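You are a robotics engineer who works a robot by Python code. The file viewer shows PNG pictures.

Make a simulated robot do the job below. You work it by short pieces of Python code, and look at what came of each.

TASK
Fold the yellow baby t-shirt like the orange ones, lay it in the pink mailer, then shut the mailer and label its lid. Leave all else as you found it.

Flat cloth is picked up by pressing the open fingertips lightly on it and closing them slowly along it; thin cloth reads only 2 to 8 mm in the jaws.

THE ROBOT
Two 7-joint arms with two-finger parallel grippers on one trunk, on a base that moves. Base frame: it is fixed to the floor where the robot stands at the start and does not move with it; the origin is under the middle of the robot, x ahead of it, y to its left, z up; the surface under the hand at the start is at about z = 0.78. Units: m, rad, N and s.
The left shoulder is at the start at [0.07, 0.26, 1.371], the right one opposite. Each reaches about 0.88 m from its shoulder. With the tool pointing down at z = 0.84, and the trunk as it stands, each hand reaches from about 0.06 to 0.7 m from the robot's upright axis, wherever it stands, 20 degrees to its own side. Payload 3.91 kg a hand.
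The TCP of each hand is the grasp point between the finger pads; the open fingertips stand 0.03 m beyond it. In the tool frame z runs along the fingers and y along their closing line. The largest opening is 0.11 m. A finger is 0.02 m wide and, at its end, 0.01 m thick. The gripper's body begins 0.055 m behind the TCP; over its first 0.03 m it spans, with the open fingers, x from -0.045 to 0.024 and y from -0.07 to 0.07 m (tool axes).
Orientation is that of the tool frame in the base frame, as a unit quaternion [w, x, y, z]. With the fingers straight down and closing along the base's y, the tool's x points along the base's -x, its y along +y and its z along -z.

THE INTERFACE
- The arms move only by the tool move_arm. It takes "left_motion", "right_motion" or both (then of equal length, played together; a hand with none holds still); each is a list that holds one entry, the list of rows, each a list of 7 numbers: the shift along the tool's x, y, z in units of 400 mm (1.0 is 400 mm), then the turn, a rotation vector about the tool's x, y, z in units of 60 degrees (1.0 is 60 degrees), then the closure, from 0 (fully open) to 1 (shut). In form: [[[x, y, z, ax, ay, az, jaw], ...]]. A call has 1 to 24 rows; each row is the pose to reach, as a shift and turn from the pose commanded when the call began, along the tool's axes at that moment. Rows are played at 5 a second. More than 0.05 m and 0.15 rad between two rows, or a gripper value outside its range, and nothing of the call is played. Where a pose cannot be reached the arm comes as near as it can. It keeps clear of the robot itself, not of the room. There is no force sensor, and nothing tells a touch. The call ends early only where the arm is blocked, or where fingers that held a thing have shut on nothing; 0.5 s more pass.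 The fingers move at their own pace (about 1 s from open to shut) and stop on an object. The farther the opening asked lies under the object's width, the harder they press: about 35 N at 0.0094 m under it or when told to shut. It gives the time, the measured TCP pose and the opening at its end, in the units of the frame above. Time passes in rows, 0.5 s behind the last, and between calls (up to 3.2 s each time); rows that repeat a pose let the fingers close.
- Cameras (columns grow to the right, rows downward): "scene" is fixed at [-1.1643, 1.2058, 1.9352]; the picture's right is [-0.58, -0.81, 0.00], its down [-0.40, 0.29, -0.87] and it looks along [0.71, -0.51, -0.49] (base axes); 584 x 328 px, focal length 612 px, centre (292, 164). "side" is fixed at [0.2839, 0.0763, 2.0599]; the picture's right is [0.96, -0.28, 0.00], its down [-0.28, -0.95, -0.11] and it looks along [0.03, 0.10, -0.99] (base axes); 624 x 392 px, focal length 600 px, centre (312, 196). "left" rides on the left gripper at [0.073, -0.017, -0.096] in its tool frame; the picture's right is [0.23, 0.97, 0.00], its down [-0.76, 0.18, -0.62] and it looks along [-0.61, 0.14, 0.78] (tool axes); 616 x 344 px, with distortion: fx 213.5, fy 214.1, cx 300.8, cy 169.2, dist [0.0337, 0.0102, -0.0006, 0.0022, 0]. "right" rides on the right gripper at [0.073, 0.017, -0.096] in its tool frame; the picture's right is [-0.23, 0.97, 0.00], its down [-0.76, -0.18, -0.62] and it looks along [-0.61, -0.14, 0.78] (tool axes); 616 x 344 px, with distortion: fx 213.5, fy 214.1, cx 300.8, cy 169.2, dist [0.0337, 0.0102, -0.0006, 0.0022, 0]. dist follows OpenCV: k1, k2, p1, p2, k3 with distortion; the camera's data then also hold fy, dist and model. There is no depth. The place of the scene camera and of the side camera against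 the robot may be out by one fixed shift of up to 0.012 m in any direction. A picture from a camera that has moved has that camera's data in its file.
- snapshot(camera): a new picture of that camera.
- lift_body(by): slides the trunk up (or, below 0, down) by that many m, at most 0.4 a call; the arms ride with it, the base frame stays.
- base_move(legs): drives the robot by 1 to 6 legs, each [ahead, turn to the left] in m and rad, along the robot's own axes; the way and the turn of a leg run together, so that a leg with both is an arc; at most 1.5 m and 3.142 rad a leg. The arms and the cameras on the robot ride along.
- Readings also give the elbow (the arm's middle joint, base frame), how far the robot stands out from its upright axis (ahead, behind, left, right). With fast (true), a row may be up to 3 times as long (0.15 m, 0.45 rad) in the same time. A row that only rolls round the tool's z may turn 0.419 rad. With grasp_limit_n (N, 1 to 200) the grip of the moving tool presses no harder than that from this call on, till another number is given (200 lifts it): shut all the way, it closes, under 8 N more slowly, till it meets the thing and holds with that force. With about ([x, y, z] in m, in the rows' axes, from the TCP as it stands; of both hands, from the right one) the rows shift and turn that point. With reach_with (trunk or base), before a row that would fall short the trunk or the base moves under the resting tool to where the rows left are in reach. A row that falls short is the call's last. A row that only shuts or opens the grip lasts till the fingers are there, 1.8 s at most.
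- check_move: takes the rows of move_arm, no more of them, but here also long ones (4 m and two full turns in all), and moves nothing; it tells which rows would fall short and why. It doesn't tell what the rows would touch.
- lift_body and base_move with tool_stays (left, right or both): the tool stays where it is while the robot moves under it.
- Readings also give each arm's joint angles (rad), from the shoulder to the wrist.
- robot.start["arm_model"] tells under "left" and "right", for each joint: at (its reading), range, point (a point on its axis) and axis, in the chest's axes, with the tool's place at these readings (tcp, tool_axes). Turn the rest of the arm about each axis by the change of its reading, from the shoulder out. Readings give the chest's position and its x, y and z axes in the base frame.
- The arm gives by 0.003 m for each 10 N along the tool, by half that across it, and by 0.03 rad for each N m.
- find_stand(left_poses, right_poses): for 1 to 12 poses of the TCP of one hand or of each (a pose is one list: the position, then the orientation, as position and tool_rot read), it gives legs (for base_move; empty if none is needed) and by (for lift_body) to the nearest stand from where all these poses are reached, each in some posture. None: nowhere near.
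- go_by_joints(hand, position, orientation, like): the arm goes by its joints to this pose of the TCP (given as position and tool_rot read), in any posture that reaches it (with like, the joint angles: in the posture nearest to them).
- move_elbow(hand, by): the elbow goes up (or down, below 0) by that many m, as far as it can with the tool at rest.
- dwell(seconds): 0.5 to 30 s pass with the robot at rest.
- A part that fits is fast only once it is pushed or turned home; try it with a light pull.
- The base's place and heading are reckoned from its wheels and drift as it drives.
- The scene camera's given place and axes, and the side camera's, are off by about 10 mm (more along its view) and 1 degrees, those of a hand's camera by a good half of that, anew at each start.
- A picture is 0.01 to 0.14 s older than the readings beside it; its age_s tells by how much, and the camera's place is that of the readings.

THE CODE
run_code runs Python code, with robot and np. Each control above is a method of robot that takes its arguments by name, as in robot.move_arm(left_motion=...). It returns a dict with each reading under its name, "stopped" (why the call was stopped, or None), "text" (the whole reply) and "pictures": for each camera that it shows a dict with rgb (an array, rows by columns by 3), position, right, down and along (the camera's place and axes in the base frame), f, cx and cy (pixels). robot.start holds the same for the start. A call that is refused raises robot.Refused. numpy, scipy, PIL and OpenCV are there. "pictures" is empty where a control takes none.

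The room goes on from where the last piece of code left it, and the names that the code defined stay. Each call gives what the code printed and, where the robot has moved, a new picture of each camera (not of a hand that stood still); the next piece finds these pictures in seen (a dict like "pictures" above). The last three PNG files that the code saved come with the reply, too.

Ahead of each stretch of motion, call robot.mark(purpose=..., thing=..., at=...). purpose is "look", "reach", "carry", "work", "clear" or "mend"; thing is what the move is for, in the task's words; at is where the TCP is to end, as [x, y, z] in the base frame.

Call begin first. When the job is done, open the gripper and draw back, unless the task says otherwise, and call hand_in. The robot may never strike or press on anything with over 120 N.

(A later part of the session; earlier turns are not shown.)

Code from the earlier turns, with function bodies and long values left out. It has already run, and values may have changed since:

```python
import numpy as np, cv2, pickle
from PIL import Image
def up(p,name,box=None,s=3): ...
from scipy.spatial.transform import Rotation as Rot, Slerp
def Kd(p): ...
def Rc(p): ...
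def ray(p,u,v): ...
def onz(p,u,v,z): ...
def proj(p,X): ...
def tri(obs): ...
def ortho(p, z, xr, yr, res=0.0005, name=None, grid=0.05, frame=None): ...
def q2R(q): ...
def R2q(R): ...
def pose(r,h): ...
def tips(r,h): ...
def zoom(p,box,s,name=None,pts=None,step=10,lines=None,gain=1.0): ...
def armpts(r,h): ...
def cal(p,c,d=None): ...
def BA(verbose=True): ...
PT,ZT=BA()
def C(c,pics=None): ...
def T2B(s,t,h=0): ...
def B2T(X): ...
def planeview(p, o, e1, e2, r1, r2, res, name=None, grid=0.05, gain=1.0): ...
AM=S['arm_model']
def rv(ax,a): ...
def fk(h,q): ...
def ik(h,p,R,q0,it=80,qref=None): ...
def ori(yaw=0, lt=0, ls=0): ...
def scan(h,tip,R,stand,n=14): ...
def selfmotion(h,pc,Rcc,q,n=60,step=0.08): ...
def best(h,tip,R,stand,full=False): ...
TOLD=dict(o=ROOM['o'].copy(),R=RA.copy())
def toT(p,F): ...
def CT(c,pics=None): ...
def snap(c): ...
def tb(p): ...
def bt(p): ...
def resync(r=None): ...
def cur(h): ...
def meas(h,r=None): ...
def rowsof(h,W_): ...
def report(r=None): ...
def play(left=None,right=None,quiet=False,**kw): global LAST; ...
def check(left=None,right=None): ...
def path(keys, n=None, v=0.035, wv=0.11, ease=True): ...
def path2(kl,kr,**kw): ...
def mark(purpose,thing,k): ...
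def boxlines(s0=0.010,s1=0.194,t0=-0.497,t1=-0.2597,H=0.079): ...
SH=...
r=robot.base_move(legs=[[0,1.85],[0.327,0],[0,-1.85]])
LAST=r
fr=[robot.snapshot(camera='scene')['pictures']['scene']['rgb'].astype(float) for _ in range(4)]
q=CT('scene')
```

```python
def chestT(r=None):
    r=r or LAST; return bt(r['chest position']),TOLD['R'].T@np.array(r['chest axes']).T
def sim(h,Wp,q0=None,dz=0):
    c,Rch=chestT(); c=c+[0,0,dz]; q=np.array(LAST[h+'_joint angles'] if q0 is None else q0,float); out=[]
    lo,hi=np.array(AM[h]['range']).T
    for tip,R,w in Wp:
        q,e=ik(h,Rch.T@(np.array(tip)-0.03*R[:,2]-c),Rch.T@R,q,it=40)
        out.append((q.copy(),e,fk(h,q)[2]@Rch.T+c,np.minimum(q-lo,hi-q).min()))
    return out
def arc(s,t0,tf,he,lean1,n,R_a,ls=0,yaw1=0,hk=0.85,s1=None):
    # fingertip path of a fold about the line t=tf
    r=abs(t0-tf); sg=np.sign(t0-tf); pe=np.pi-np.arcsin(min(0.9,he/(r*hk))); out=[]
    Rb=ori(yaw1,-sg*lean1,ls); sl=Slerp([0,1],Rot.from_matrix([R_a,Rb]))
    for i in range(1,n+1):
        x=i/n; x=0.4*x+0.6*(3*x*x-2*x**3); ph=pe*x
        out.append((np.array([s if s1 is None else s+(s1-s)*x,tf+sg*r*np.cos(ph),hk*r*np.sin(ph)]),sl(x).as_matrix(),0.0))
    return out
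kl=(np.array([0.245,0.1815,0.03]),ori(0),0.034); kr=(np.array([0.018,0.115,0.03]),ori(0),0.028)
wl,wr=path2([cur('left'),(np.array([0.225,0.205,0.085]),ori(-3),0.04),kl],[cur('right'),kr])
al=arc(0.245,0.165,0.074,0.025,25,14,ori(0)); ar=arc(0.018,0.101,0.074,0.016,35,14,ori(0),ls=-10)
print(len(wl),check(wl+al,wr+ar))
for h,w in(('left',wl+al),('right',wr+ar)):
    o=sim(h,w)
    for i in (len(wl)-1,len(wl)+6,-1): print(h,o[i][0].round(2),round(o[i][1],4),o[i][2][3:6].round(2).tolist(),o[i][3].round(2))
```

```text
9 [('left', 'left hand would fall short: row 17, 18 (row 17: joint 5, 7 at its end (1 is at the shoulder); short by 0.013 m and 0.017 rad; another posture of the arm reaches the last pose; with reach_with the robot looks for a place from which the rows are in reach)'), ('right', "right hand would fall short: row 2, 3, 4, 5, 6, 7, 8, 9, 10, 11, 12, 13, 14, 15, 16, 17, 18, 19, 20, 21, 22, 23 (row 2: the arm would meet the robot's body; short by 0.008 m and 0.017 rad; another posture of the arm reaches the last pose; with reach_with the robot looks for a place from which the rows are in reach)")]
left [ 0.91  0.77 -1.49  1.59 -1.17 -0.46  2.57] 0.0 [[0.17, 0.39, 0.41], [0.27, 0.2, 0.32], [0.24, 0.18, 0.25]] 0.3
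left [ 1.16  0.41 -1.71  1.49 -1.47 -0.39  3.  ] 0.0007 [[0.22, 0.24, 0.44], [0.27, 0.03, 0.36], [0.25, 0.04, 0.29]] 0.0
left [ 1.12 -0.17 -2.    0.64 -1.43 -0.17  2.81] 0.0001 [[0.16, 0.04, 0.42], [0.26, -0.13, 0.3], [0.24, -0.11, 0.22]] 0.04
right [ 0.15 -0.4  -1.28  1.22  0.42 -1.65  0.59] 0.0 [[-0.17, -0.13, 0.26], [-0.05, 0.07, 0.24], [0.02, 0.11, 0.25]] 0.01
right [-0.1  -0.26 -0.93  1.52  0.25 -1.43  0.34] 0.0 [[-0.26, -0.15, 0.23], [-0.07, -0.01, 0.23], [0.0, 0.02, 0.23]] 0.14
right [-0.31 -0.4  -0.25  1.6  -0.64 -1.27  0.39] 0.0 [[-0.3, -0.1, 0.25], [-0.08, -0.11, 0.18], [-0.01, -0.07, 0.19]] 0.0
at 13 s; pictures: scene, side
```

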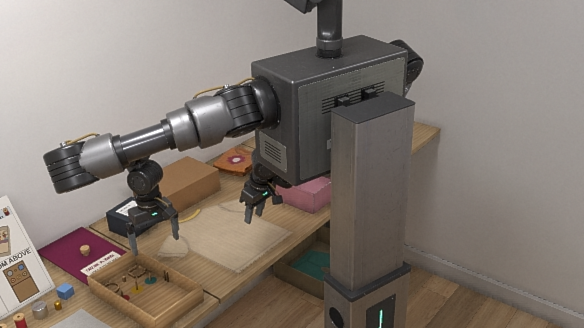

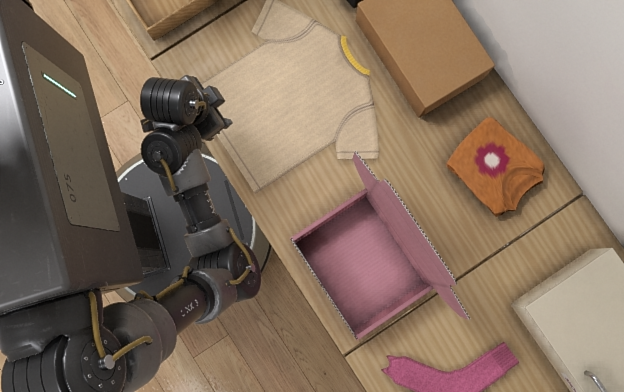

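```python
def virt(Wp,turn=0,ahead=0,dz=0):
    # poses as they would lie in the present body frame after turning (deg) and then driving ahead
    c,Rch=chestT(); c0=np.array([c[0],c[1],0]); Rz=Rot.from_rotvec([0,0,np.radians(turn)]).as_matrix()
    f=Rz@Rch[:,0]; f[2]=0
    return [(Rz.T@(np.array(t)-c0-ahead*f)+c0-[0,0,dz],Rz.T@R,w) for t,R,w in Wp]
def short(t):
    return 'OK' if t.startswith('every') else t.split('short: ')[1][:125]
def ck(h,Wp,**kw): return short(robot.check_move(**{h+'_motion':[rowsof(h,virt(Wp,**kw))]})['text'])
for turn in (0,10,20,30):
  for ah in (0,-0.08):
    print('turn',turn,'ahead',ah)
    for ls in (0,-20):
        Wr=[((0.018,0.115,0.03),ori(0,0,ls),0.03),((0.018,0.115,0.0),ori(0,0,ls),0.03)]+arc(0.018,0.101,0.074,0.016,30,4,ori(0,0,ls),ls=ls)
        print('   R',ls,ck('right',Wr,turn=turn,ahead=ah))
    for ln in (0,20):
        Wl=[((0.245,0.18,0.03),ori(0),0.03),((0.245,0.18,0.0),ori(0),0.03)]+arc(0.245,0.165,0.074,0.025,ln,6,ori(0))
        print('   L',ln,ck('left',Wl,turn=turn,ahead=ah))
```

```text
turn 0 ahead 0
   R 0 row 1, 2, 3, 4, 5, 6 (row 1: the arm would meet the robot's body; short by 0.12 m and 0.227 rad; another posture of the arm r
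   R -20 row 1, 2, 3 (row 1: the arm would meet the robot's body; short by 0.107 m and 0.07 rad; another posture of the arm reaches th
   L 0 OK
   L 20 OK
turn 0 ahead -0.08
   R 0 row 1, 2, 3, 4, 5, 6 (row 1: the arm would meet the robot's body; short by 0.123 m and 0.227 rad; another posture of the arm 
   R -20 row 1, 2, 3, 4 (row 1: the arm would meet the robot's body; short by 0.107 m and 0.07 rad; another posture of the arm reaches
   L 0 OK
   L 20 OK
turn 10 ahead 0
   R 0 row 1, 2, 3, 4, 5, 6 (row 1: the arm would meet the robot's body; short by 0.086 m and 0.262 rad; another posture of the arm 
   R -20 row 1, 2 (row 1: the arm would meet the robot's body; short by 0.06 m and 0.105 rad; another posture of the arm reaches the l
   L 0 OK
   L 20 row 8 (row 8: the arm would meet the robot's body; short by 0.007 m and 0.017 rad; the last pose is in reach with the trunk m
turn 10 ahead -0.08
   R 0 row 1, 2, 3, 4, 5, 6 (row 1: the arm would meet the robot's body; short by 0.11 m and 0.262 rad; another posture of the arm r
   R -20 row 1, 2 (row 1: the arm would meet the robot's body; short by 0.08 m and 0.122 rad; another posture of the arm reaches the l
   L 0 OK
   L 20 row 8 (row 8: the arm would meet the robot's body; short by 0.01 m and 0.017 rad; the last pose is in reach with the trunk mo
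turn 20 ahead 0
   R 0 row 1, 2, 3, 4, 5, 6 (row 1: the arm would meet the robot's body; short by 0.053 m and 0.244 rad; another posture of the arm 
   R -20 OK
   L 0 OK
   L 20 row 7, 8 (row 7: the arm would meet the robot's body; short by 0.029 m and 0.035 rad; no clear posture reaches the last pose 
turn 20 ahead -0.08
   R 0 row 1, 2, 3, 4, 5, 6 (row 1: the arm would meet the robot's body; short by 0.097 m and 0.314 rad; another posture of the arm 
   R -20 OK
   L 0 row 7, 8 (row 7: the arm would meet the robot's body; short by 0.028 m and 0.0 rad; the last pose is in reach with the trunk 
   L 20 row 7, 8 (row 7: the arm would meet the robot's body; short by 0.044 m and 0.07 rad; no clear posture reaches the last pose f
turn 30 ahead 0
   R 0 row 5 (row 5: the arm would meet the robot's body; short by 0.018 m and 0.122 rad; another posture of the arm reaches the las
   R -20 OK
   L 0 row 7, 8 (row 7: the arm would meet the robot's body; short by 0.031 m and 0.0 rad; the last pose is in reach with the trunk 
   L 20 row 6, 7, 8 (row 6: the arm would meet the robot's body; short by 0.045 m and 0.052 rad; no clear posture reaches the last po
turn 30 ahead -0.08
   R 0 row 1, 2, 3, 4, 5, 6 (row 1: the arm would meet the robot's body; short by 0.053 m and 0.192 rad; another posture of the arm 
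   R -20 OK
   L 0 row 1, 2, 3, 4, 5, 6, 7, 8 (row 1: joint 3 at its end (1 is at the shoulder); short by 0.011 m and 0.0 rad; no clear posture 
   L 20 row 1, 2, 3, 4, 5, 6, 7, 8 (row 1: joint 3 at its end (1 is at the shoulder); short by 0.011 m and 0.0 rad; no clear posture
at 13 s; pictures: scene, side
```

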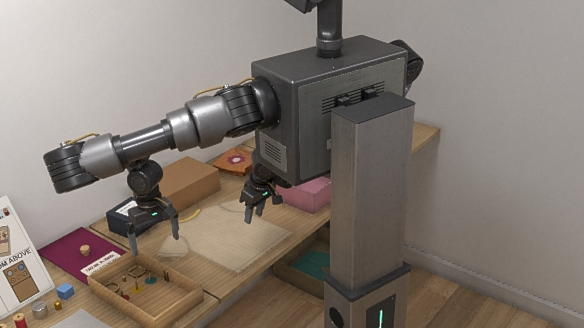

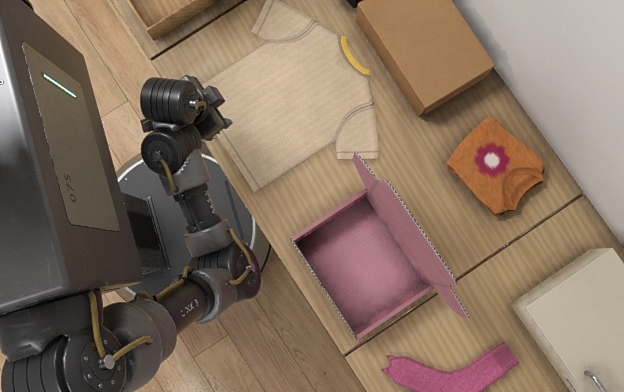

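```python
Rs=ori(-15,0,3)
for lsr in (0,-12):
  for ln in (0,15,30):
    Rh=ori(0,0,lsr)
    Wr=path([cur('right'),((0.018,-0.115,0.03),Rh,0.03)])+[((0.018,-0.115,0.0),Rh,0.03)]+arc(0.018,-0.101,-0.074,0.016,ln,6,Rh,ls=-20)
    print('R',lsr,ln,ck('right',Wr))
for ln in (25,40):
    Wl=path([cur('left'),((0.235,0.0,0.12),ori(-15),0.04),((0.255,-0.18,0.03),Rs,0.034)])[::2]+[((0.255,-0.18,0.0),Rs,0.03)]+arc(0.259,-0.164,-0.074,0.025,ln,8,Rs,yaw1=10)
    print('L',ln,len(Wl),ck('left',Wl))
    o=sim('left',Wl)
    for i in (-9,-1): print(o[i][0].round(2),round(o[i][1],4),o[i][2][3:6].round(2).tolist(),o[i][3].round(2))
```

```text
R 0 0 OK
R 0 15 OK
R 0 30 OK
R -12 0 OK
R -12 15 OK
R -12 30 OK
L 25 19 OK
[ 1.12 -0.4  -2.57  0.37 -0.79  0.54  2.8 ] 0.006 [[0.11, -0.02, 0.42], [0.23, -0.18, 0.29], [0.26, -0.17, 0.22]] 0.0
[ 1.11  0.59 -1.94  1.49 -0.52 -0.13  2.81] 0.0 [[0.21, 0.32, 0.44], [0.27, 0.14, 0.29], [0.26, 0.1, 0.22]] 0.19
L 40 19 OK
[ 1.12 -0.4  -2.57  0.37 -0.79  0.54  2.8 ] 0.006 [[0.11, -0.02, 0.42], [0.23, -0.18, 0.29], [0.26, -0.17, 0.22]] 0.0
[ 0.99  0.69 -1.89  1.44 -0.25  0.07  2.65] 0.0 [[0.18, 0.36, 0.41], [0.25, 0.2, 0.25], [0.26, 0.15, 0.19]] 0.35
at 13 s; pictures: scene, side
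```

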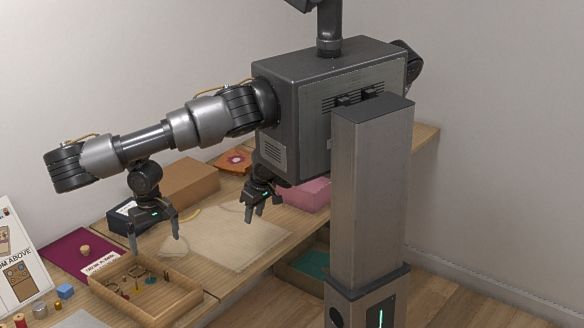

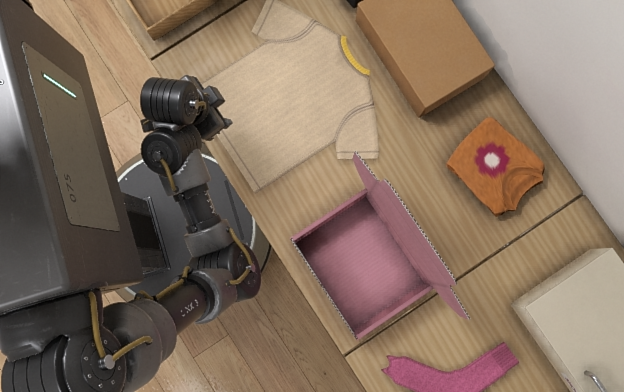

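```python
Rs=ori(-15,0,4); Rh=ori(0,0,0)
LID=np.array([(0.193,t,h) for t in np.linspace(-0.484,-0.272,30) for h in np.linspace(0.08,0.33,30)]+[(0.193,-0.272+w,0.079+a) for a,wm in [(0.02,.033),(0.04,.052),(0.06,.062),(0.08,.07),(0.1,.07),(0.12,.07),(0.148,.07),(0.16,.035)] for w in np.linspace(0,wm,8)])
for turn in (0,-8):
 for dz in (0,-0.04,-0.08):
    Wr=path([cur('right'),((0.018,-0.115,0.03),Rh,0.03)])+[((0.018,-0.115,0.0),Rh,0.03)]+arc(0.018,-0.101,-0.074,0.016,30,6,Rh,ls=-20)
    Wl=path([cur('left'),((0.235,0.0,0.12),ori(-15),0.04),((0.255,-0.18,0.03),Rs,0.034)])[::2]+[((0.255,-0.18,0.0),Rs,0.03)]+arc(0.259,-0.164,-0.074,0.025,35,8,Rs,yaw1=10)
    print(turn,dz,ck('right',Wr,dz=dz,turn=turn),'|',ck('left',Wl,dz=dz,turn=turn))
    o=sim('left',virt(Wl,turn=turn),dz=dz)[-9]
    c,_=chestT(); c0=np.array([c[0],c[1],0]); pts=(o[2]-c0)@Rot.from_rotvec([0,0,np.radians(turn)]).as_matrix().T+c0
    print('   ',o[0].round(2),round(o[1],4),pts[3:6].round(3).tolist(),[np.linalg.norm(LID-p,axis=1).min().round(3) for p in pts[4:7]])
```

```text
0 0 OK | row 11 (row 11: the arm would meet the robot's body; short by 0.027 m and 0.0 rad; another posture of the arm reaches the las
    [ 1.11 -0.4  -2.57  0.36 -0.8   0.56  2.79] 0.0078 [[0.109, -0.019, 0.418], [0.229, -0.176, 0.291], [0.265, -0.173, 0.223]] [np.float64(0.078), np.float64(0.078), np.float64(0.075)]
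0 -0.04 row 12, 13 (row 12: joint 6 at its end (1 is at the shoulder); short by 0.013 m and 0.105 rad; no clear posture reaches the l | OK
    [ 1.15 -0.4  -2.27  0.3  -1.04  0.41  2.53] 0.0001 [[0.114, -0.027, 0.397], [0.246, -0.19, 0.292], [0.27, -0.18, 0.219]] [np.float64(0.085), np.float64(0.081), np.float64(0.077)]
0 -0.08 row 1, 2, 3, 4, 5, 6, 10, 11, 12, 13 (row 1: joint 6 at its end (1 is at the shoulder); short by 0.034 m and 0.017 rad; no cl | OK
    [ 1.23 -0.27 -1.87  0.54 -1.21  0.07  2.47] 0.0001 [[0.156, 0.003, 0.384], [0.271, -0.182, 0.297], [0.27, -0.18, 0.219]] [np.float64(0.107), np.float64(0.081), np.float64(0.077)]
-8 0 row 1, 12, 13 (row 1: the arm would meet the robot's body; short by 0.009 m and 0.052 rad; no clear posture reaches the last  | OK
    [ 1.06 -0.13 -1.68  0.44 -1.13 -0.13  2.31] 0.0001 [[0.162, -0.008, 0.406], [0.284, -0.175, 0.296], [0.27, -0.18, 0.22]] [np.float64(0.117), np.float64(0.081), np.float64(0.077)]
-8 -0.04 row 1, 13 (row 1: the arm would meet the robot's body; short by 0.019 m and 0.07 rad; no clear posture reaches the last pose  | row 5, 6 (row 5: joint 5, 7 at its end (1 is at the shoulder); short by 0.022 m and 0.017 rad; another posture of the arm rea
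    [ 1.14 -0.03 -1.71  0.74 -1.2  -0.14  2.51] 0.0 [[0.196, 0.018, 0.39], [0.286, -0.176, 0.295], [0.27, -0.18, 0.219]] [np.float64(0.118), np.float64(0.081), np.float64(0.077)]
-8 -0.08 row 1, 2, 3, 4, 5, 6, 10, 11, 12, 13 (row 1: the arm would meet the robot's body; short by 0.043 m and 0.087 rad; no clear po | row 1, 4, 5, 6, 7, 8, 9, 10, 11, 12, 13, 14, 15, 16 (row 1: joint 4 at its end (1 is at the shoulder); short by 0.02 m and 0.
    [ 1.22  0.02 -1.72  0.92 -1.25 -0.12  2.64] 0.0001 [[0.217, 0.031, 0.377], [0.284, -0.178, 0.296], [0.27, -0.18, 0.22]] [np.float64(0.117), np.float64(0.081), np.float64(0.077)]
at 13 s; pictures: scene, side
```

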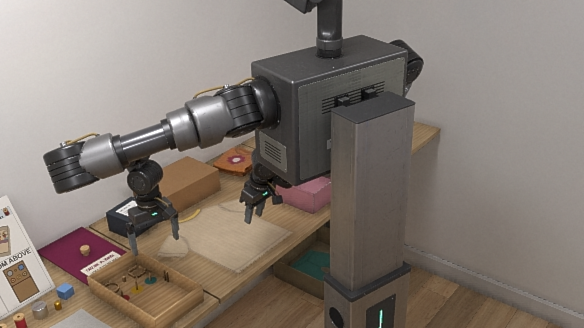

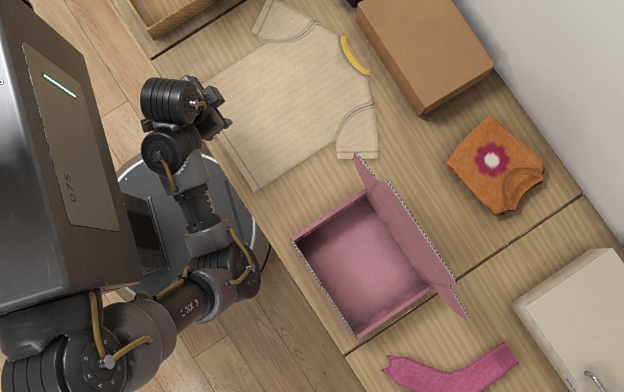

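```python
Rs=ori(-15,0,0); Rh=ori(0,0,0); dz=-0.025
kl=(np.array([0.255,-0.178,0.028]),Rs,0.034); kr=(np.array([0.018,-0.115,0.028]),Rh,0.028)
def plan():
    return path2([cur('left'),(np.array([0.225,0.03,0.105]),ori(-15),0.05),kl],[cur('right'),(np.array([0.022,-0.075,0.07]),ori(0,0,-8),0.034),kr],v=0.04)
wl,wr=plan()
a=ck('right',wr[::2]+[((0.018,-0.115,0.0),Rh,0.03)]+arc(0.018,-0.101,-0.074,0.016,25,6,Rh,ls=-25),dz=dz)
b=ck('left',wl[::2]+[kl,((0.255,-0.178,0.0),Rs,0.03)]+arc(0.259,-0.162,-0.074,0.025,35,8,Rs,yaw1=10),dz=dz)
print(len(wl),a,b)
if a==b=='OK':
    mark('reach','yellow baby t-shirt',kl)
    LAST=robot.lift_body(by=dz); resync()
    wl,wr=plan(); play(wl,wr)
```

```text
17 OK OK
left tip [ 0.2555 -0.1777  0.0278] err [ 0.5  0.3 -0.2] rot 0.2 w 0.0352 elbow [0.15 0.01 0.43] q [ 1.2  -0.25 -1.94  0.61 -1.12  0.    2.54]
right tip [ 0.0182 -0.1156  0.0278] err [ 0.2 -0.6 -0.2] rot 0.3 w 0.028 elbow [-0.22 -0.3   0.19] q [ 0.14  0.09 -1.08  1.86  0.56 -1.88  0.24]
t 17.8 chest h 0.566 stopped None
at 18 s; pictures: scene, right, left, side
```

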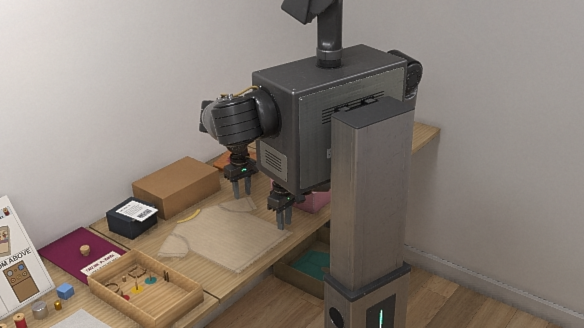

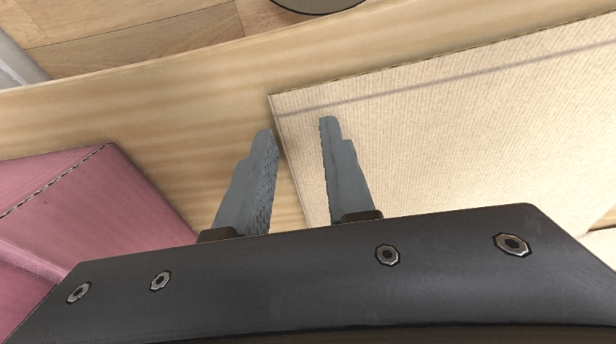

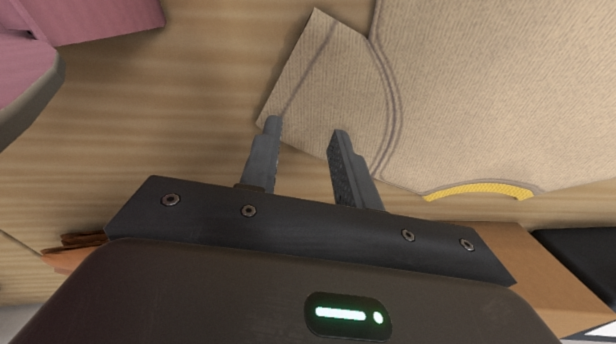

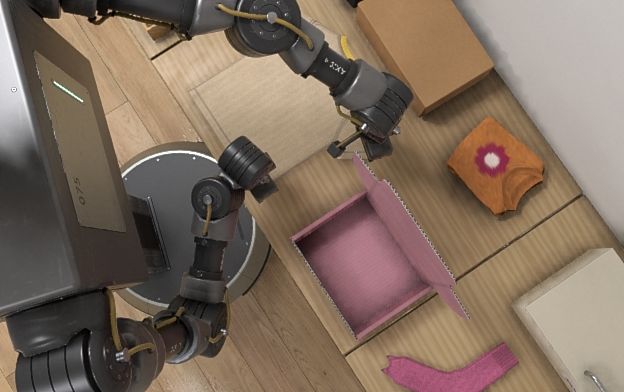

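```python
P3=dict(seen); R3=LAST
def foot(tip,R,w,h=0.002):
    out=[]
    for sg in(-1,1):
        L=[np.array(tip)+R@[x,sg*(w/2+y),0] for x,y in((-.01,0),(.01,0),(.01,.01),(-.01,.01),(-.01,0))]
        out.append([(p[0],p[1],h) for p in L])
    return out
zoom(CT('right'),(220,50,400,170),9,'a.png',lines=[SH]+foot(*kr))
zoom(CT('left'),(230,0,560,220),5,'b.png',lines=[SH]+foot(*kl));
```

```text
at 18 s; pictures: a.png, b.png
```

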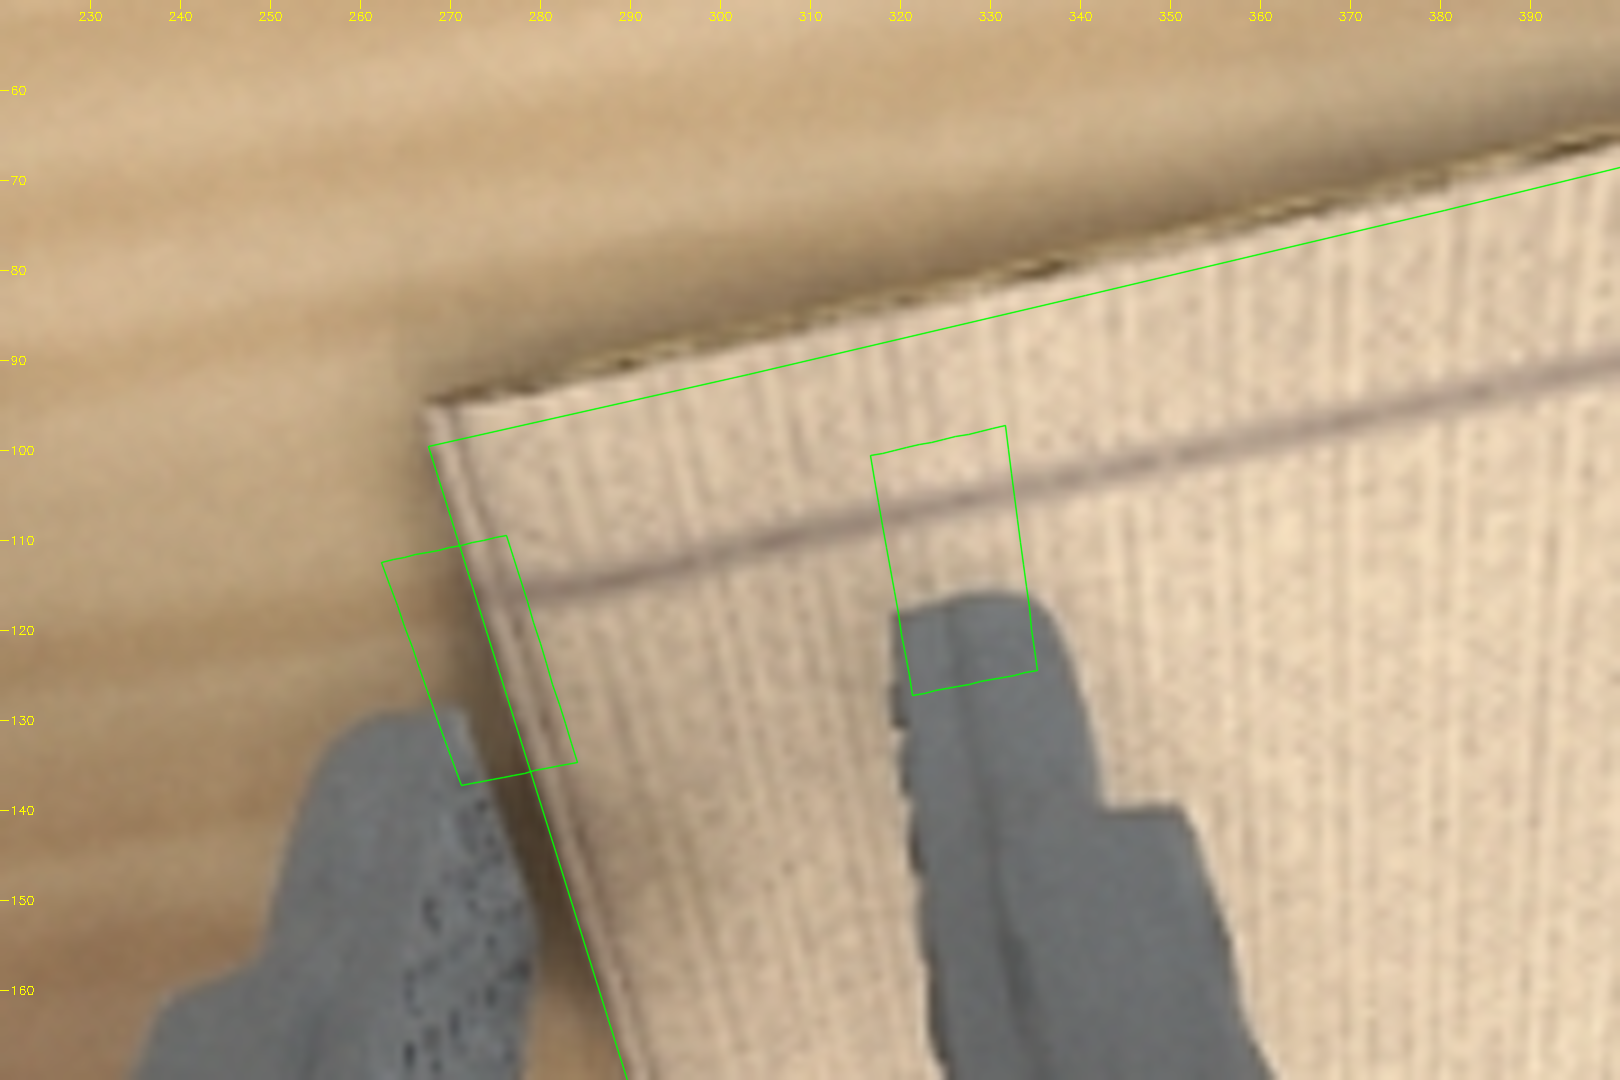

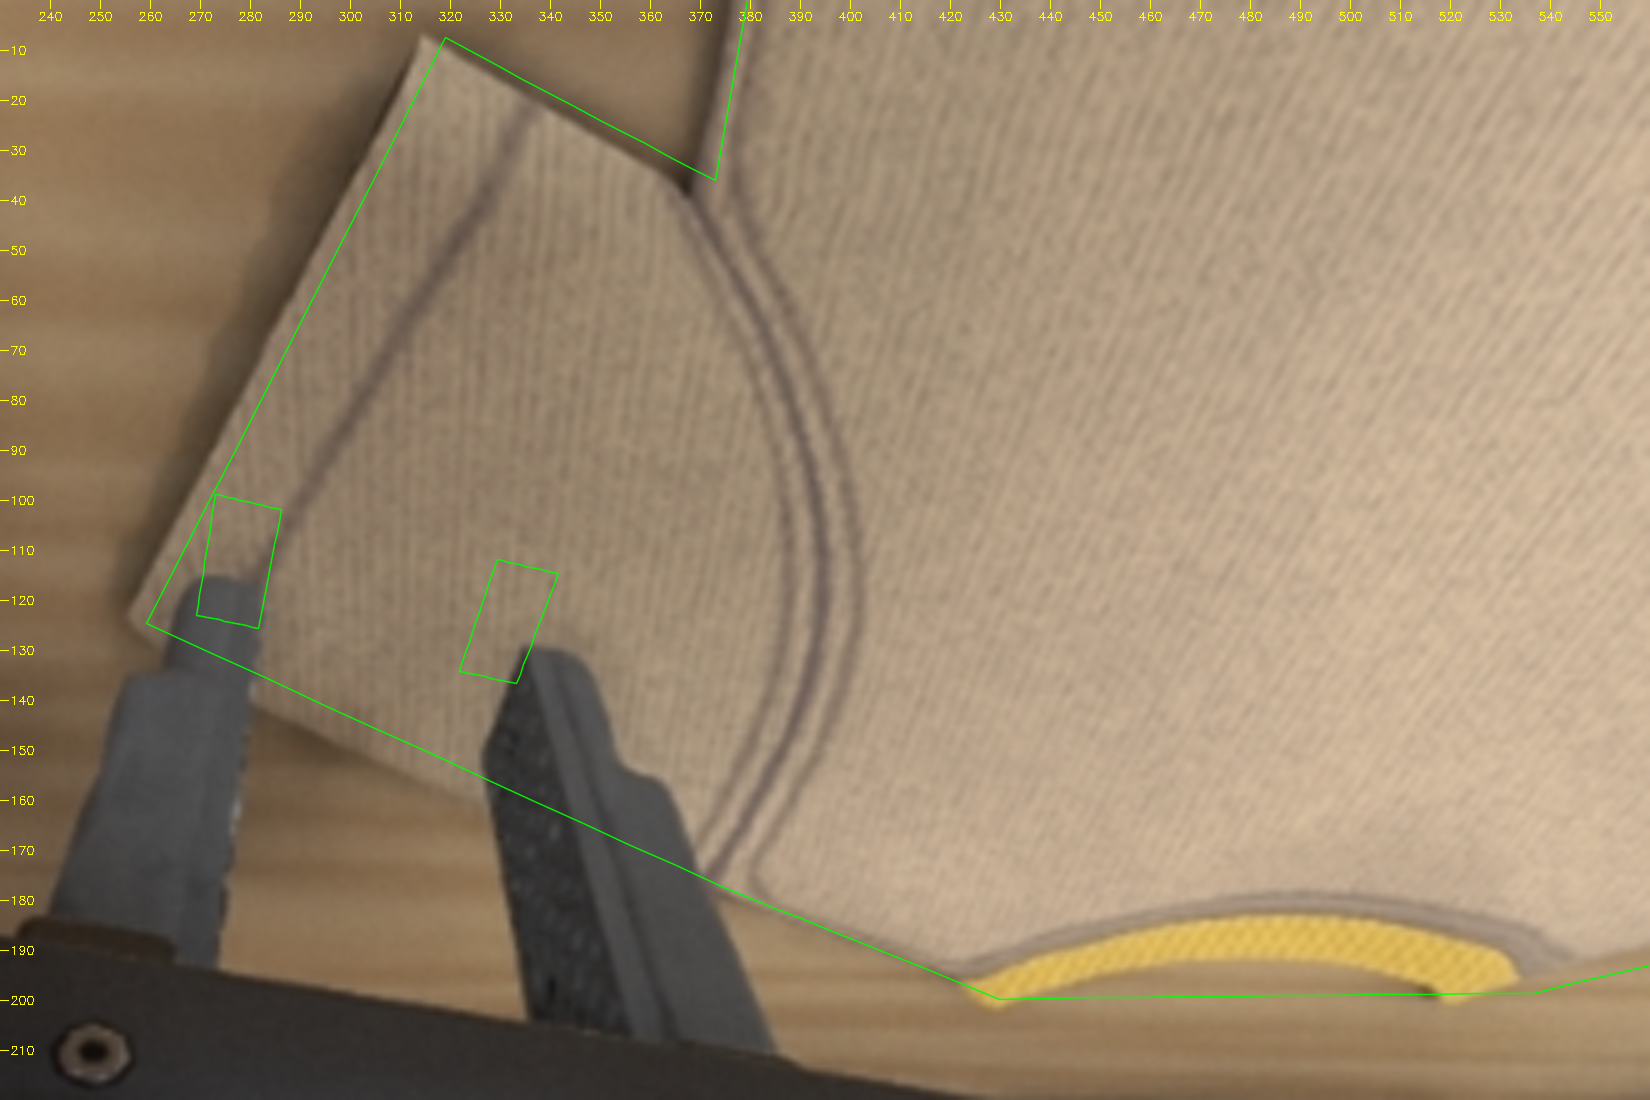

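```python
def avg(c,n=6):
    ps=[robot.snapshot(camera=c)['pictures'] for _ in range(n)]
    q=CT(c,ps[-1]); q['rgb']=np.mean([p[c]['rgb'].astype(float) for p in ps],0).round().astype(np.uint8); return q
q=avg('right'); zoom(q,(440,0,616,70),10,'a.png')
print(q['rgb'][16:32,560]); print(q['rgb'][100:110,450:460].mean((0,1)))
q=avg('left'); zoom(q,(400,160,560,215),10,'b.png',gain=1.1)
print(q['rgb'][185:190,480:490].mean((0,1)),q['rgb'][150:160,480:490].mean((0,1)))
q=avg('right'); zoom(q,(0,0,616,344),2.5,'c.png',step=0);
```

```text
[[166 142 112]
 [162 140 110]
 [156 134 105]
 [152 131 103]
 [149 128 100]
 [148 126  97]
 [148 126  92]
 [163 141 105]
 [136 116  84]
 [149 128 102]
 [186 165 140]
 [210 189 162]
 [214 193 165]
 [223 202 173]
 [228 208 179]
 [223 202 174]]
[214.37 193.64 165.81]
[232.86 195.04  95.16] [209.81 185.5  157.57]
at 18 s; pictures: a.png, b.png, c.png
```

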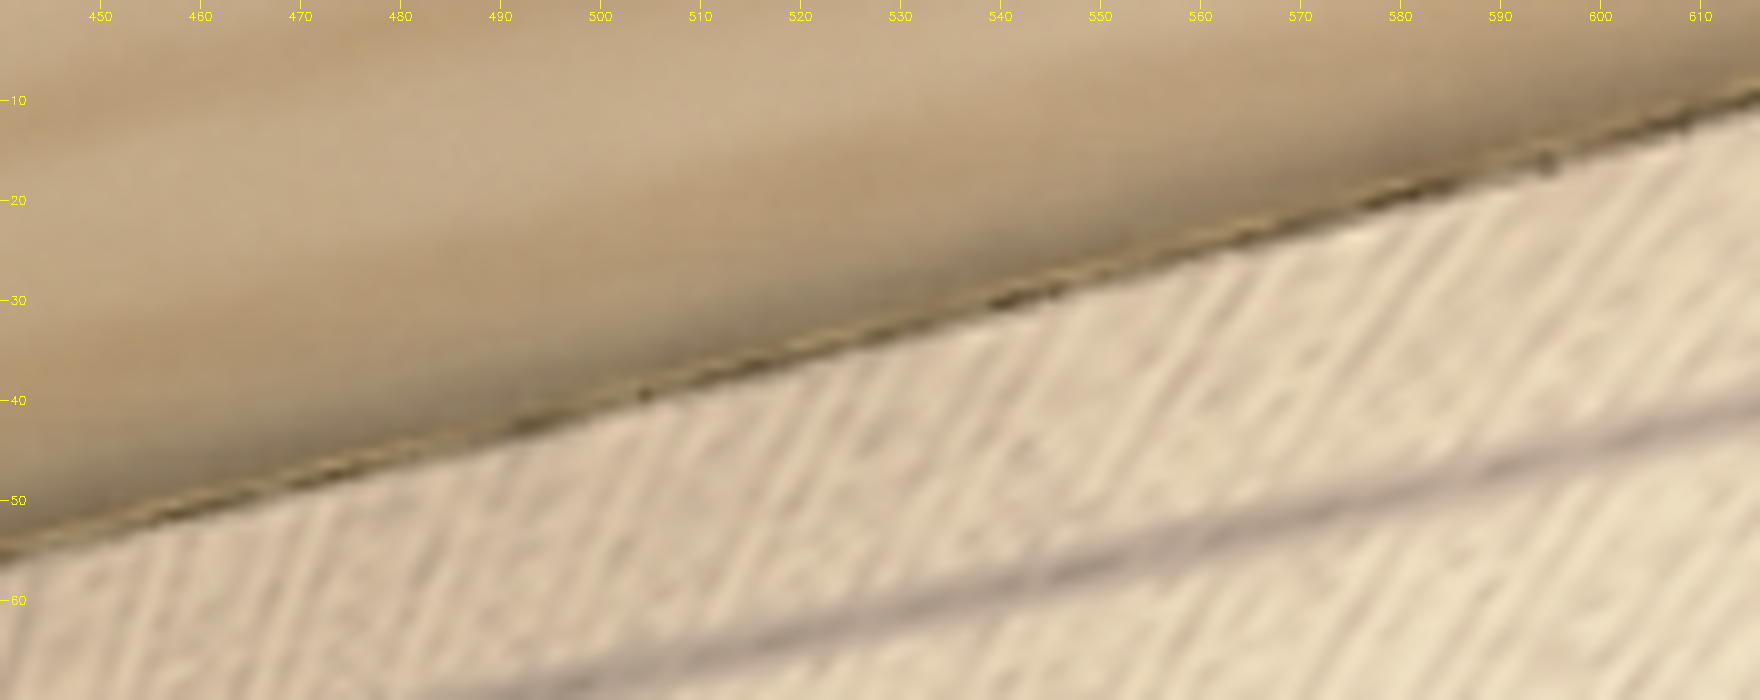

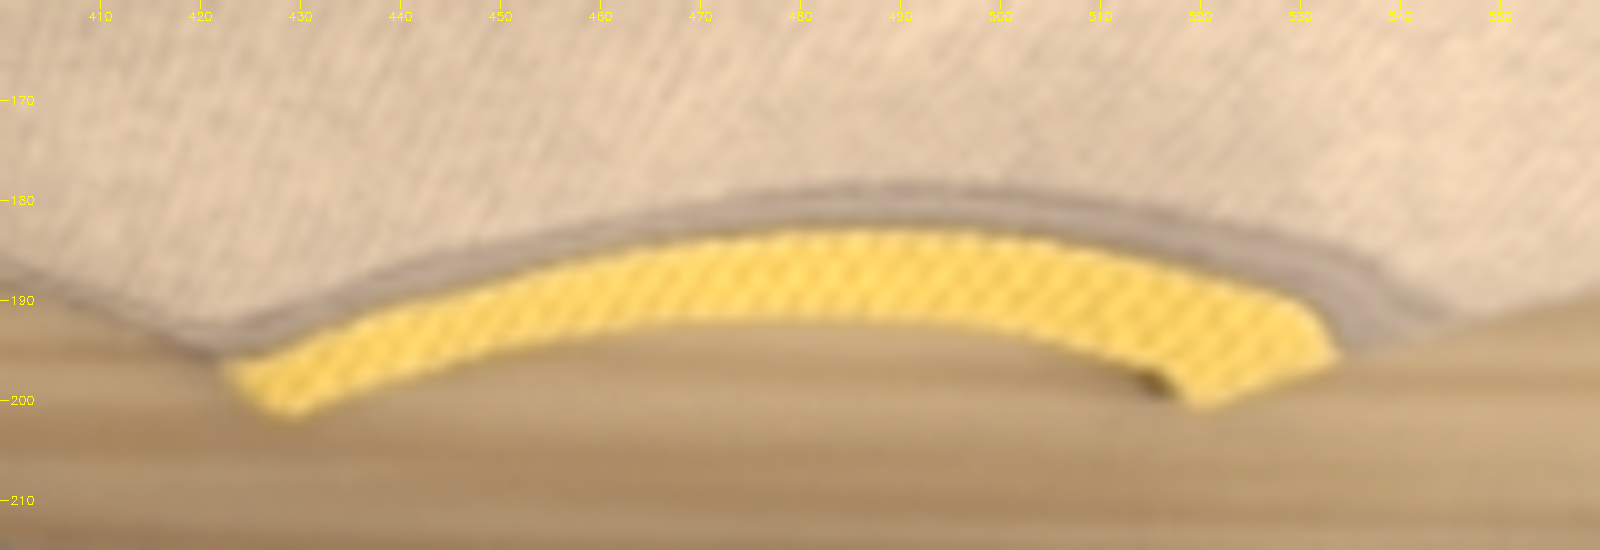

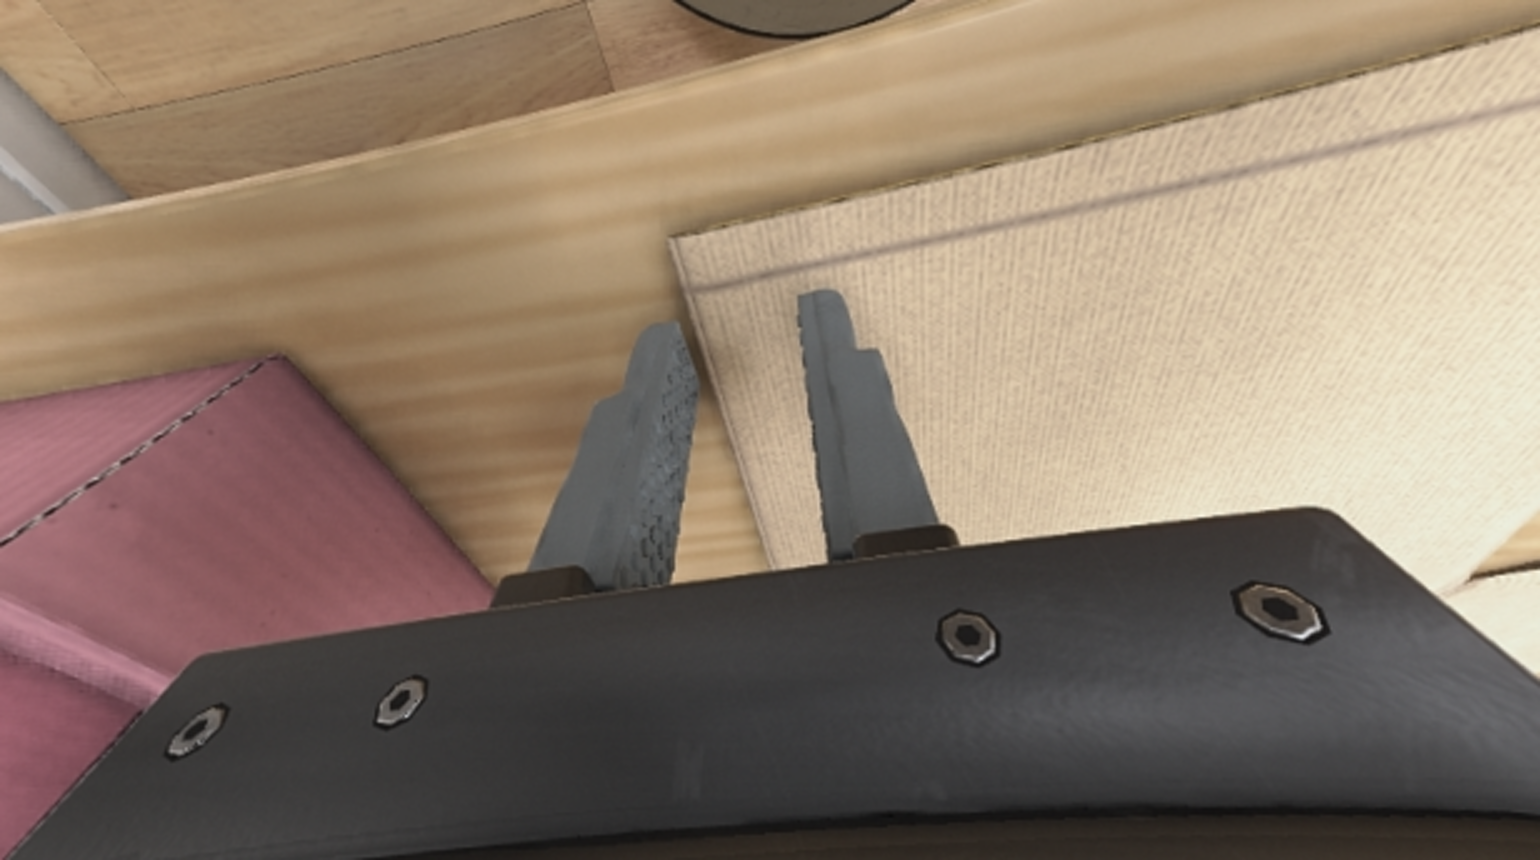

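```python
kl=(np.array([0.255,-0.180,0.0003]),Rs,0.035); kr=(np.array([0.016,-0.1135,0.0003]),Rh,0.028)
mark('reach','yellow baby t-shirt',kl)
wl,wr=path([cur('left'),kl],n=4),path([cur('right'),kr],n=4)
play(wl,wr);
```

```text
left tip [ 0.2551 -0.1809  0.0029] err [ 0.1 -0.9  2.6] rot 0.2 w 0.0324 elbow [ 0.12 -0.02  0.41] q [ 1.12 -0.37 -2.06  0.33 -1.07  0.14  2.44]
right tip [ 0.0159 -0.1139  0.0027] err [-0.1 -0.4  2.4] rot 0.4 w 0.028 elbow [-0.23 -0.29  0.19] q [ 0.09  0.07 -1.04  1.78  0.56 -1.8   0.2 ]
t 19.3 chest h 0.566 stopped None
at 19 s; pictures: scene, right, left, side
```

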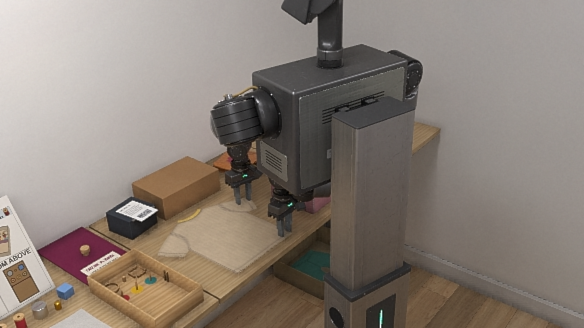

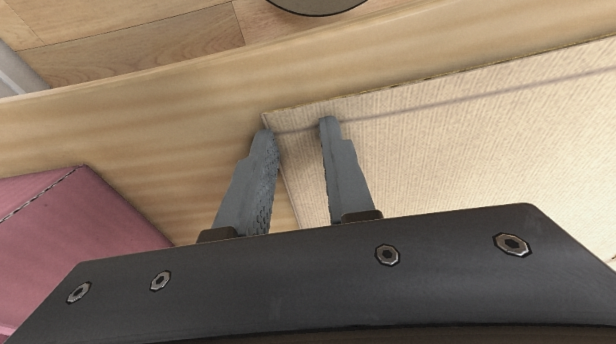

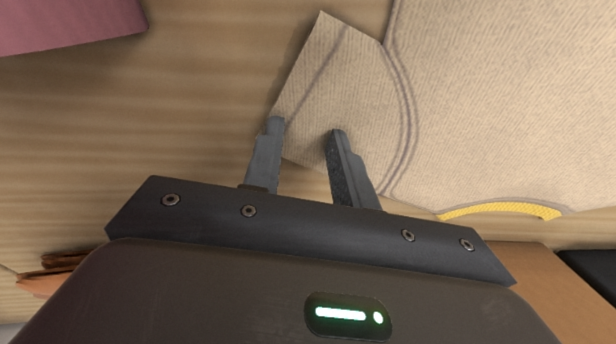

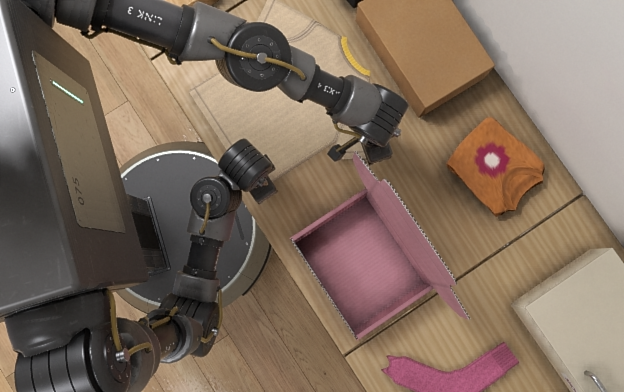

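```python
def pinch(h,w0,side,n=6,hz=None,wend=0.004):
    # close from w0; the finger on tool-y side `side` stays put (0: symmetric)
    tip,R,_=cur(h); out=[]
    for i in range(1,n+1):
        w=w0+(wend-w0)*i/n; p=tip+R[:,1]*side*(w0-w)/2
        if hz is not None: p[2]=hz
        out.append((p,R,w if i<n else 0.0))
    return out+[out[-1]]*2
wl=pinch('left',0.0324,+1,hz=0.0011); wr=pinch('right',0.028,+1,hz=0.0011)
mark('work','yellow baby t-shirt',wl[-1]); play(wl,wr)
a=zoom(CT('right'),(220,70,400,200),5); b=zoom(CT('left'),(230,60,410,190),5)
Image.fromarray(np.hstack([b,a])).save('a.png')
```

```text
left tip [ 0.2588 -0.1678  0.0029] err [ 0.1 -1.5  1.8] rot 0.4 w 0.0036 elbow [0.14 0.01 0.41] q [ 1.14 -0.27 -1.96  0.49 -1.08  0.03  2.46]
right tip [ 0.0165 -0.1025  0.0028] err [ 0.5 -1.   1.7] rot 0.1 w 0.0036 elbow [-0.22 -0.28  0.19] q [ 0.11  0.05 -1.07  1.76  0.56 -1.8   0.23]
t 21.2 chest h 0.566 stopped None
at 21 s; pictures: scene, right, left, side, a.png
```

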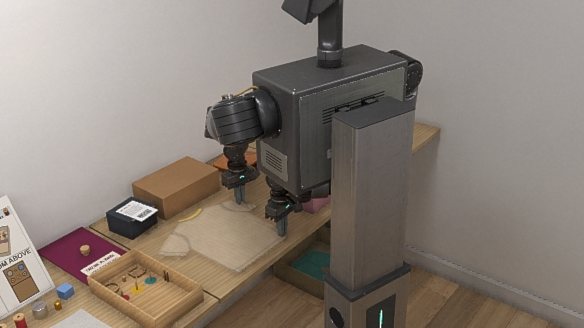

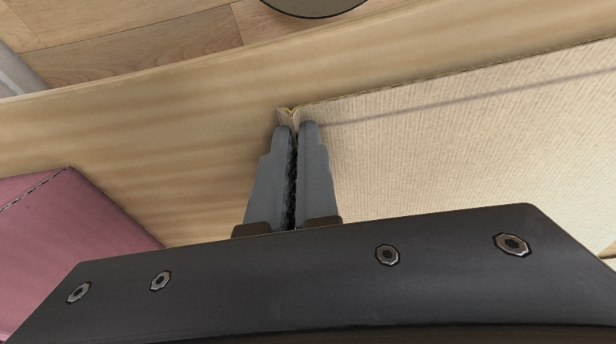

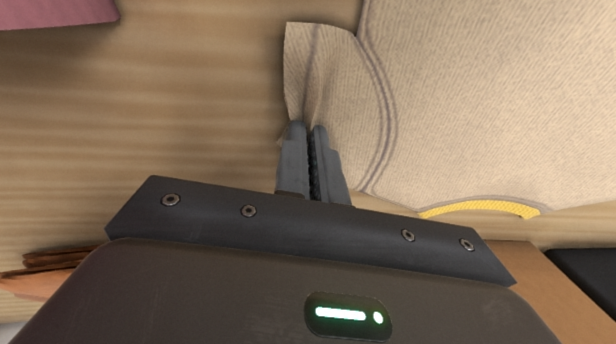

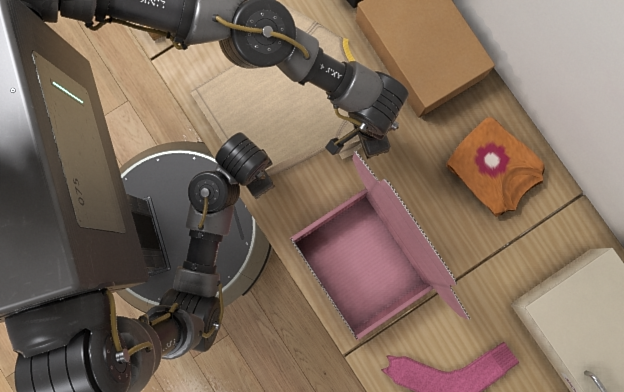

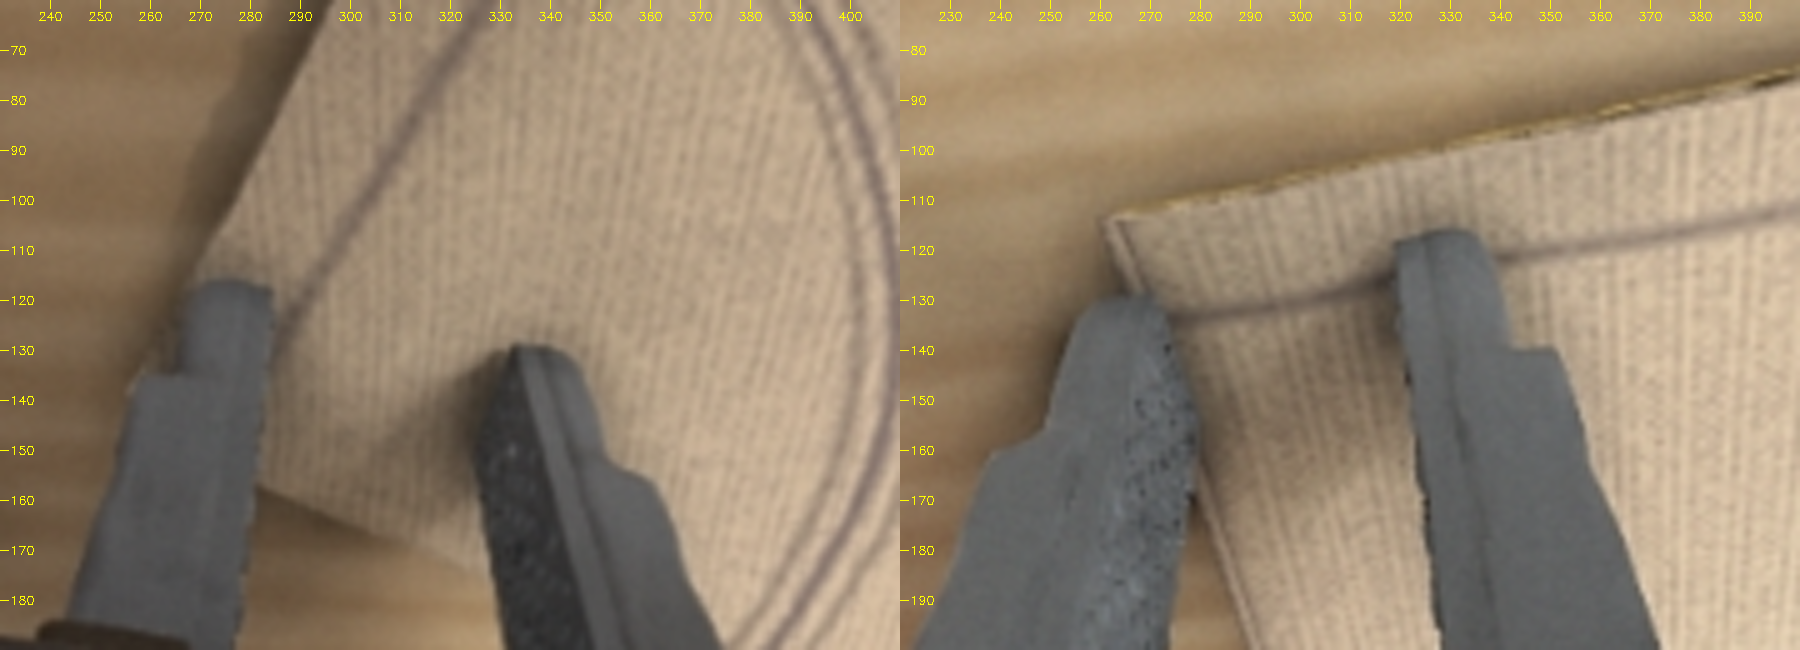

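```python
a=zoom(avg('right'),(265,90,335,140),13); b=zoom(avg('left'),(265,10,365,160),6)
Image.fromarray(a).save('a.png'); Image.fromarray(b).save('b.png')
```

```text
at 21 s; pictures: a.png, b.png
```

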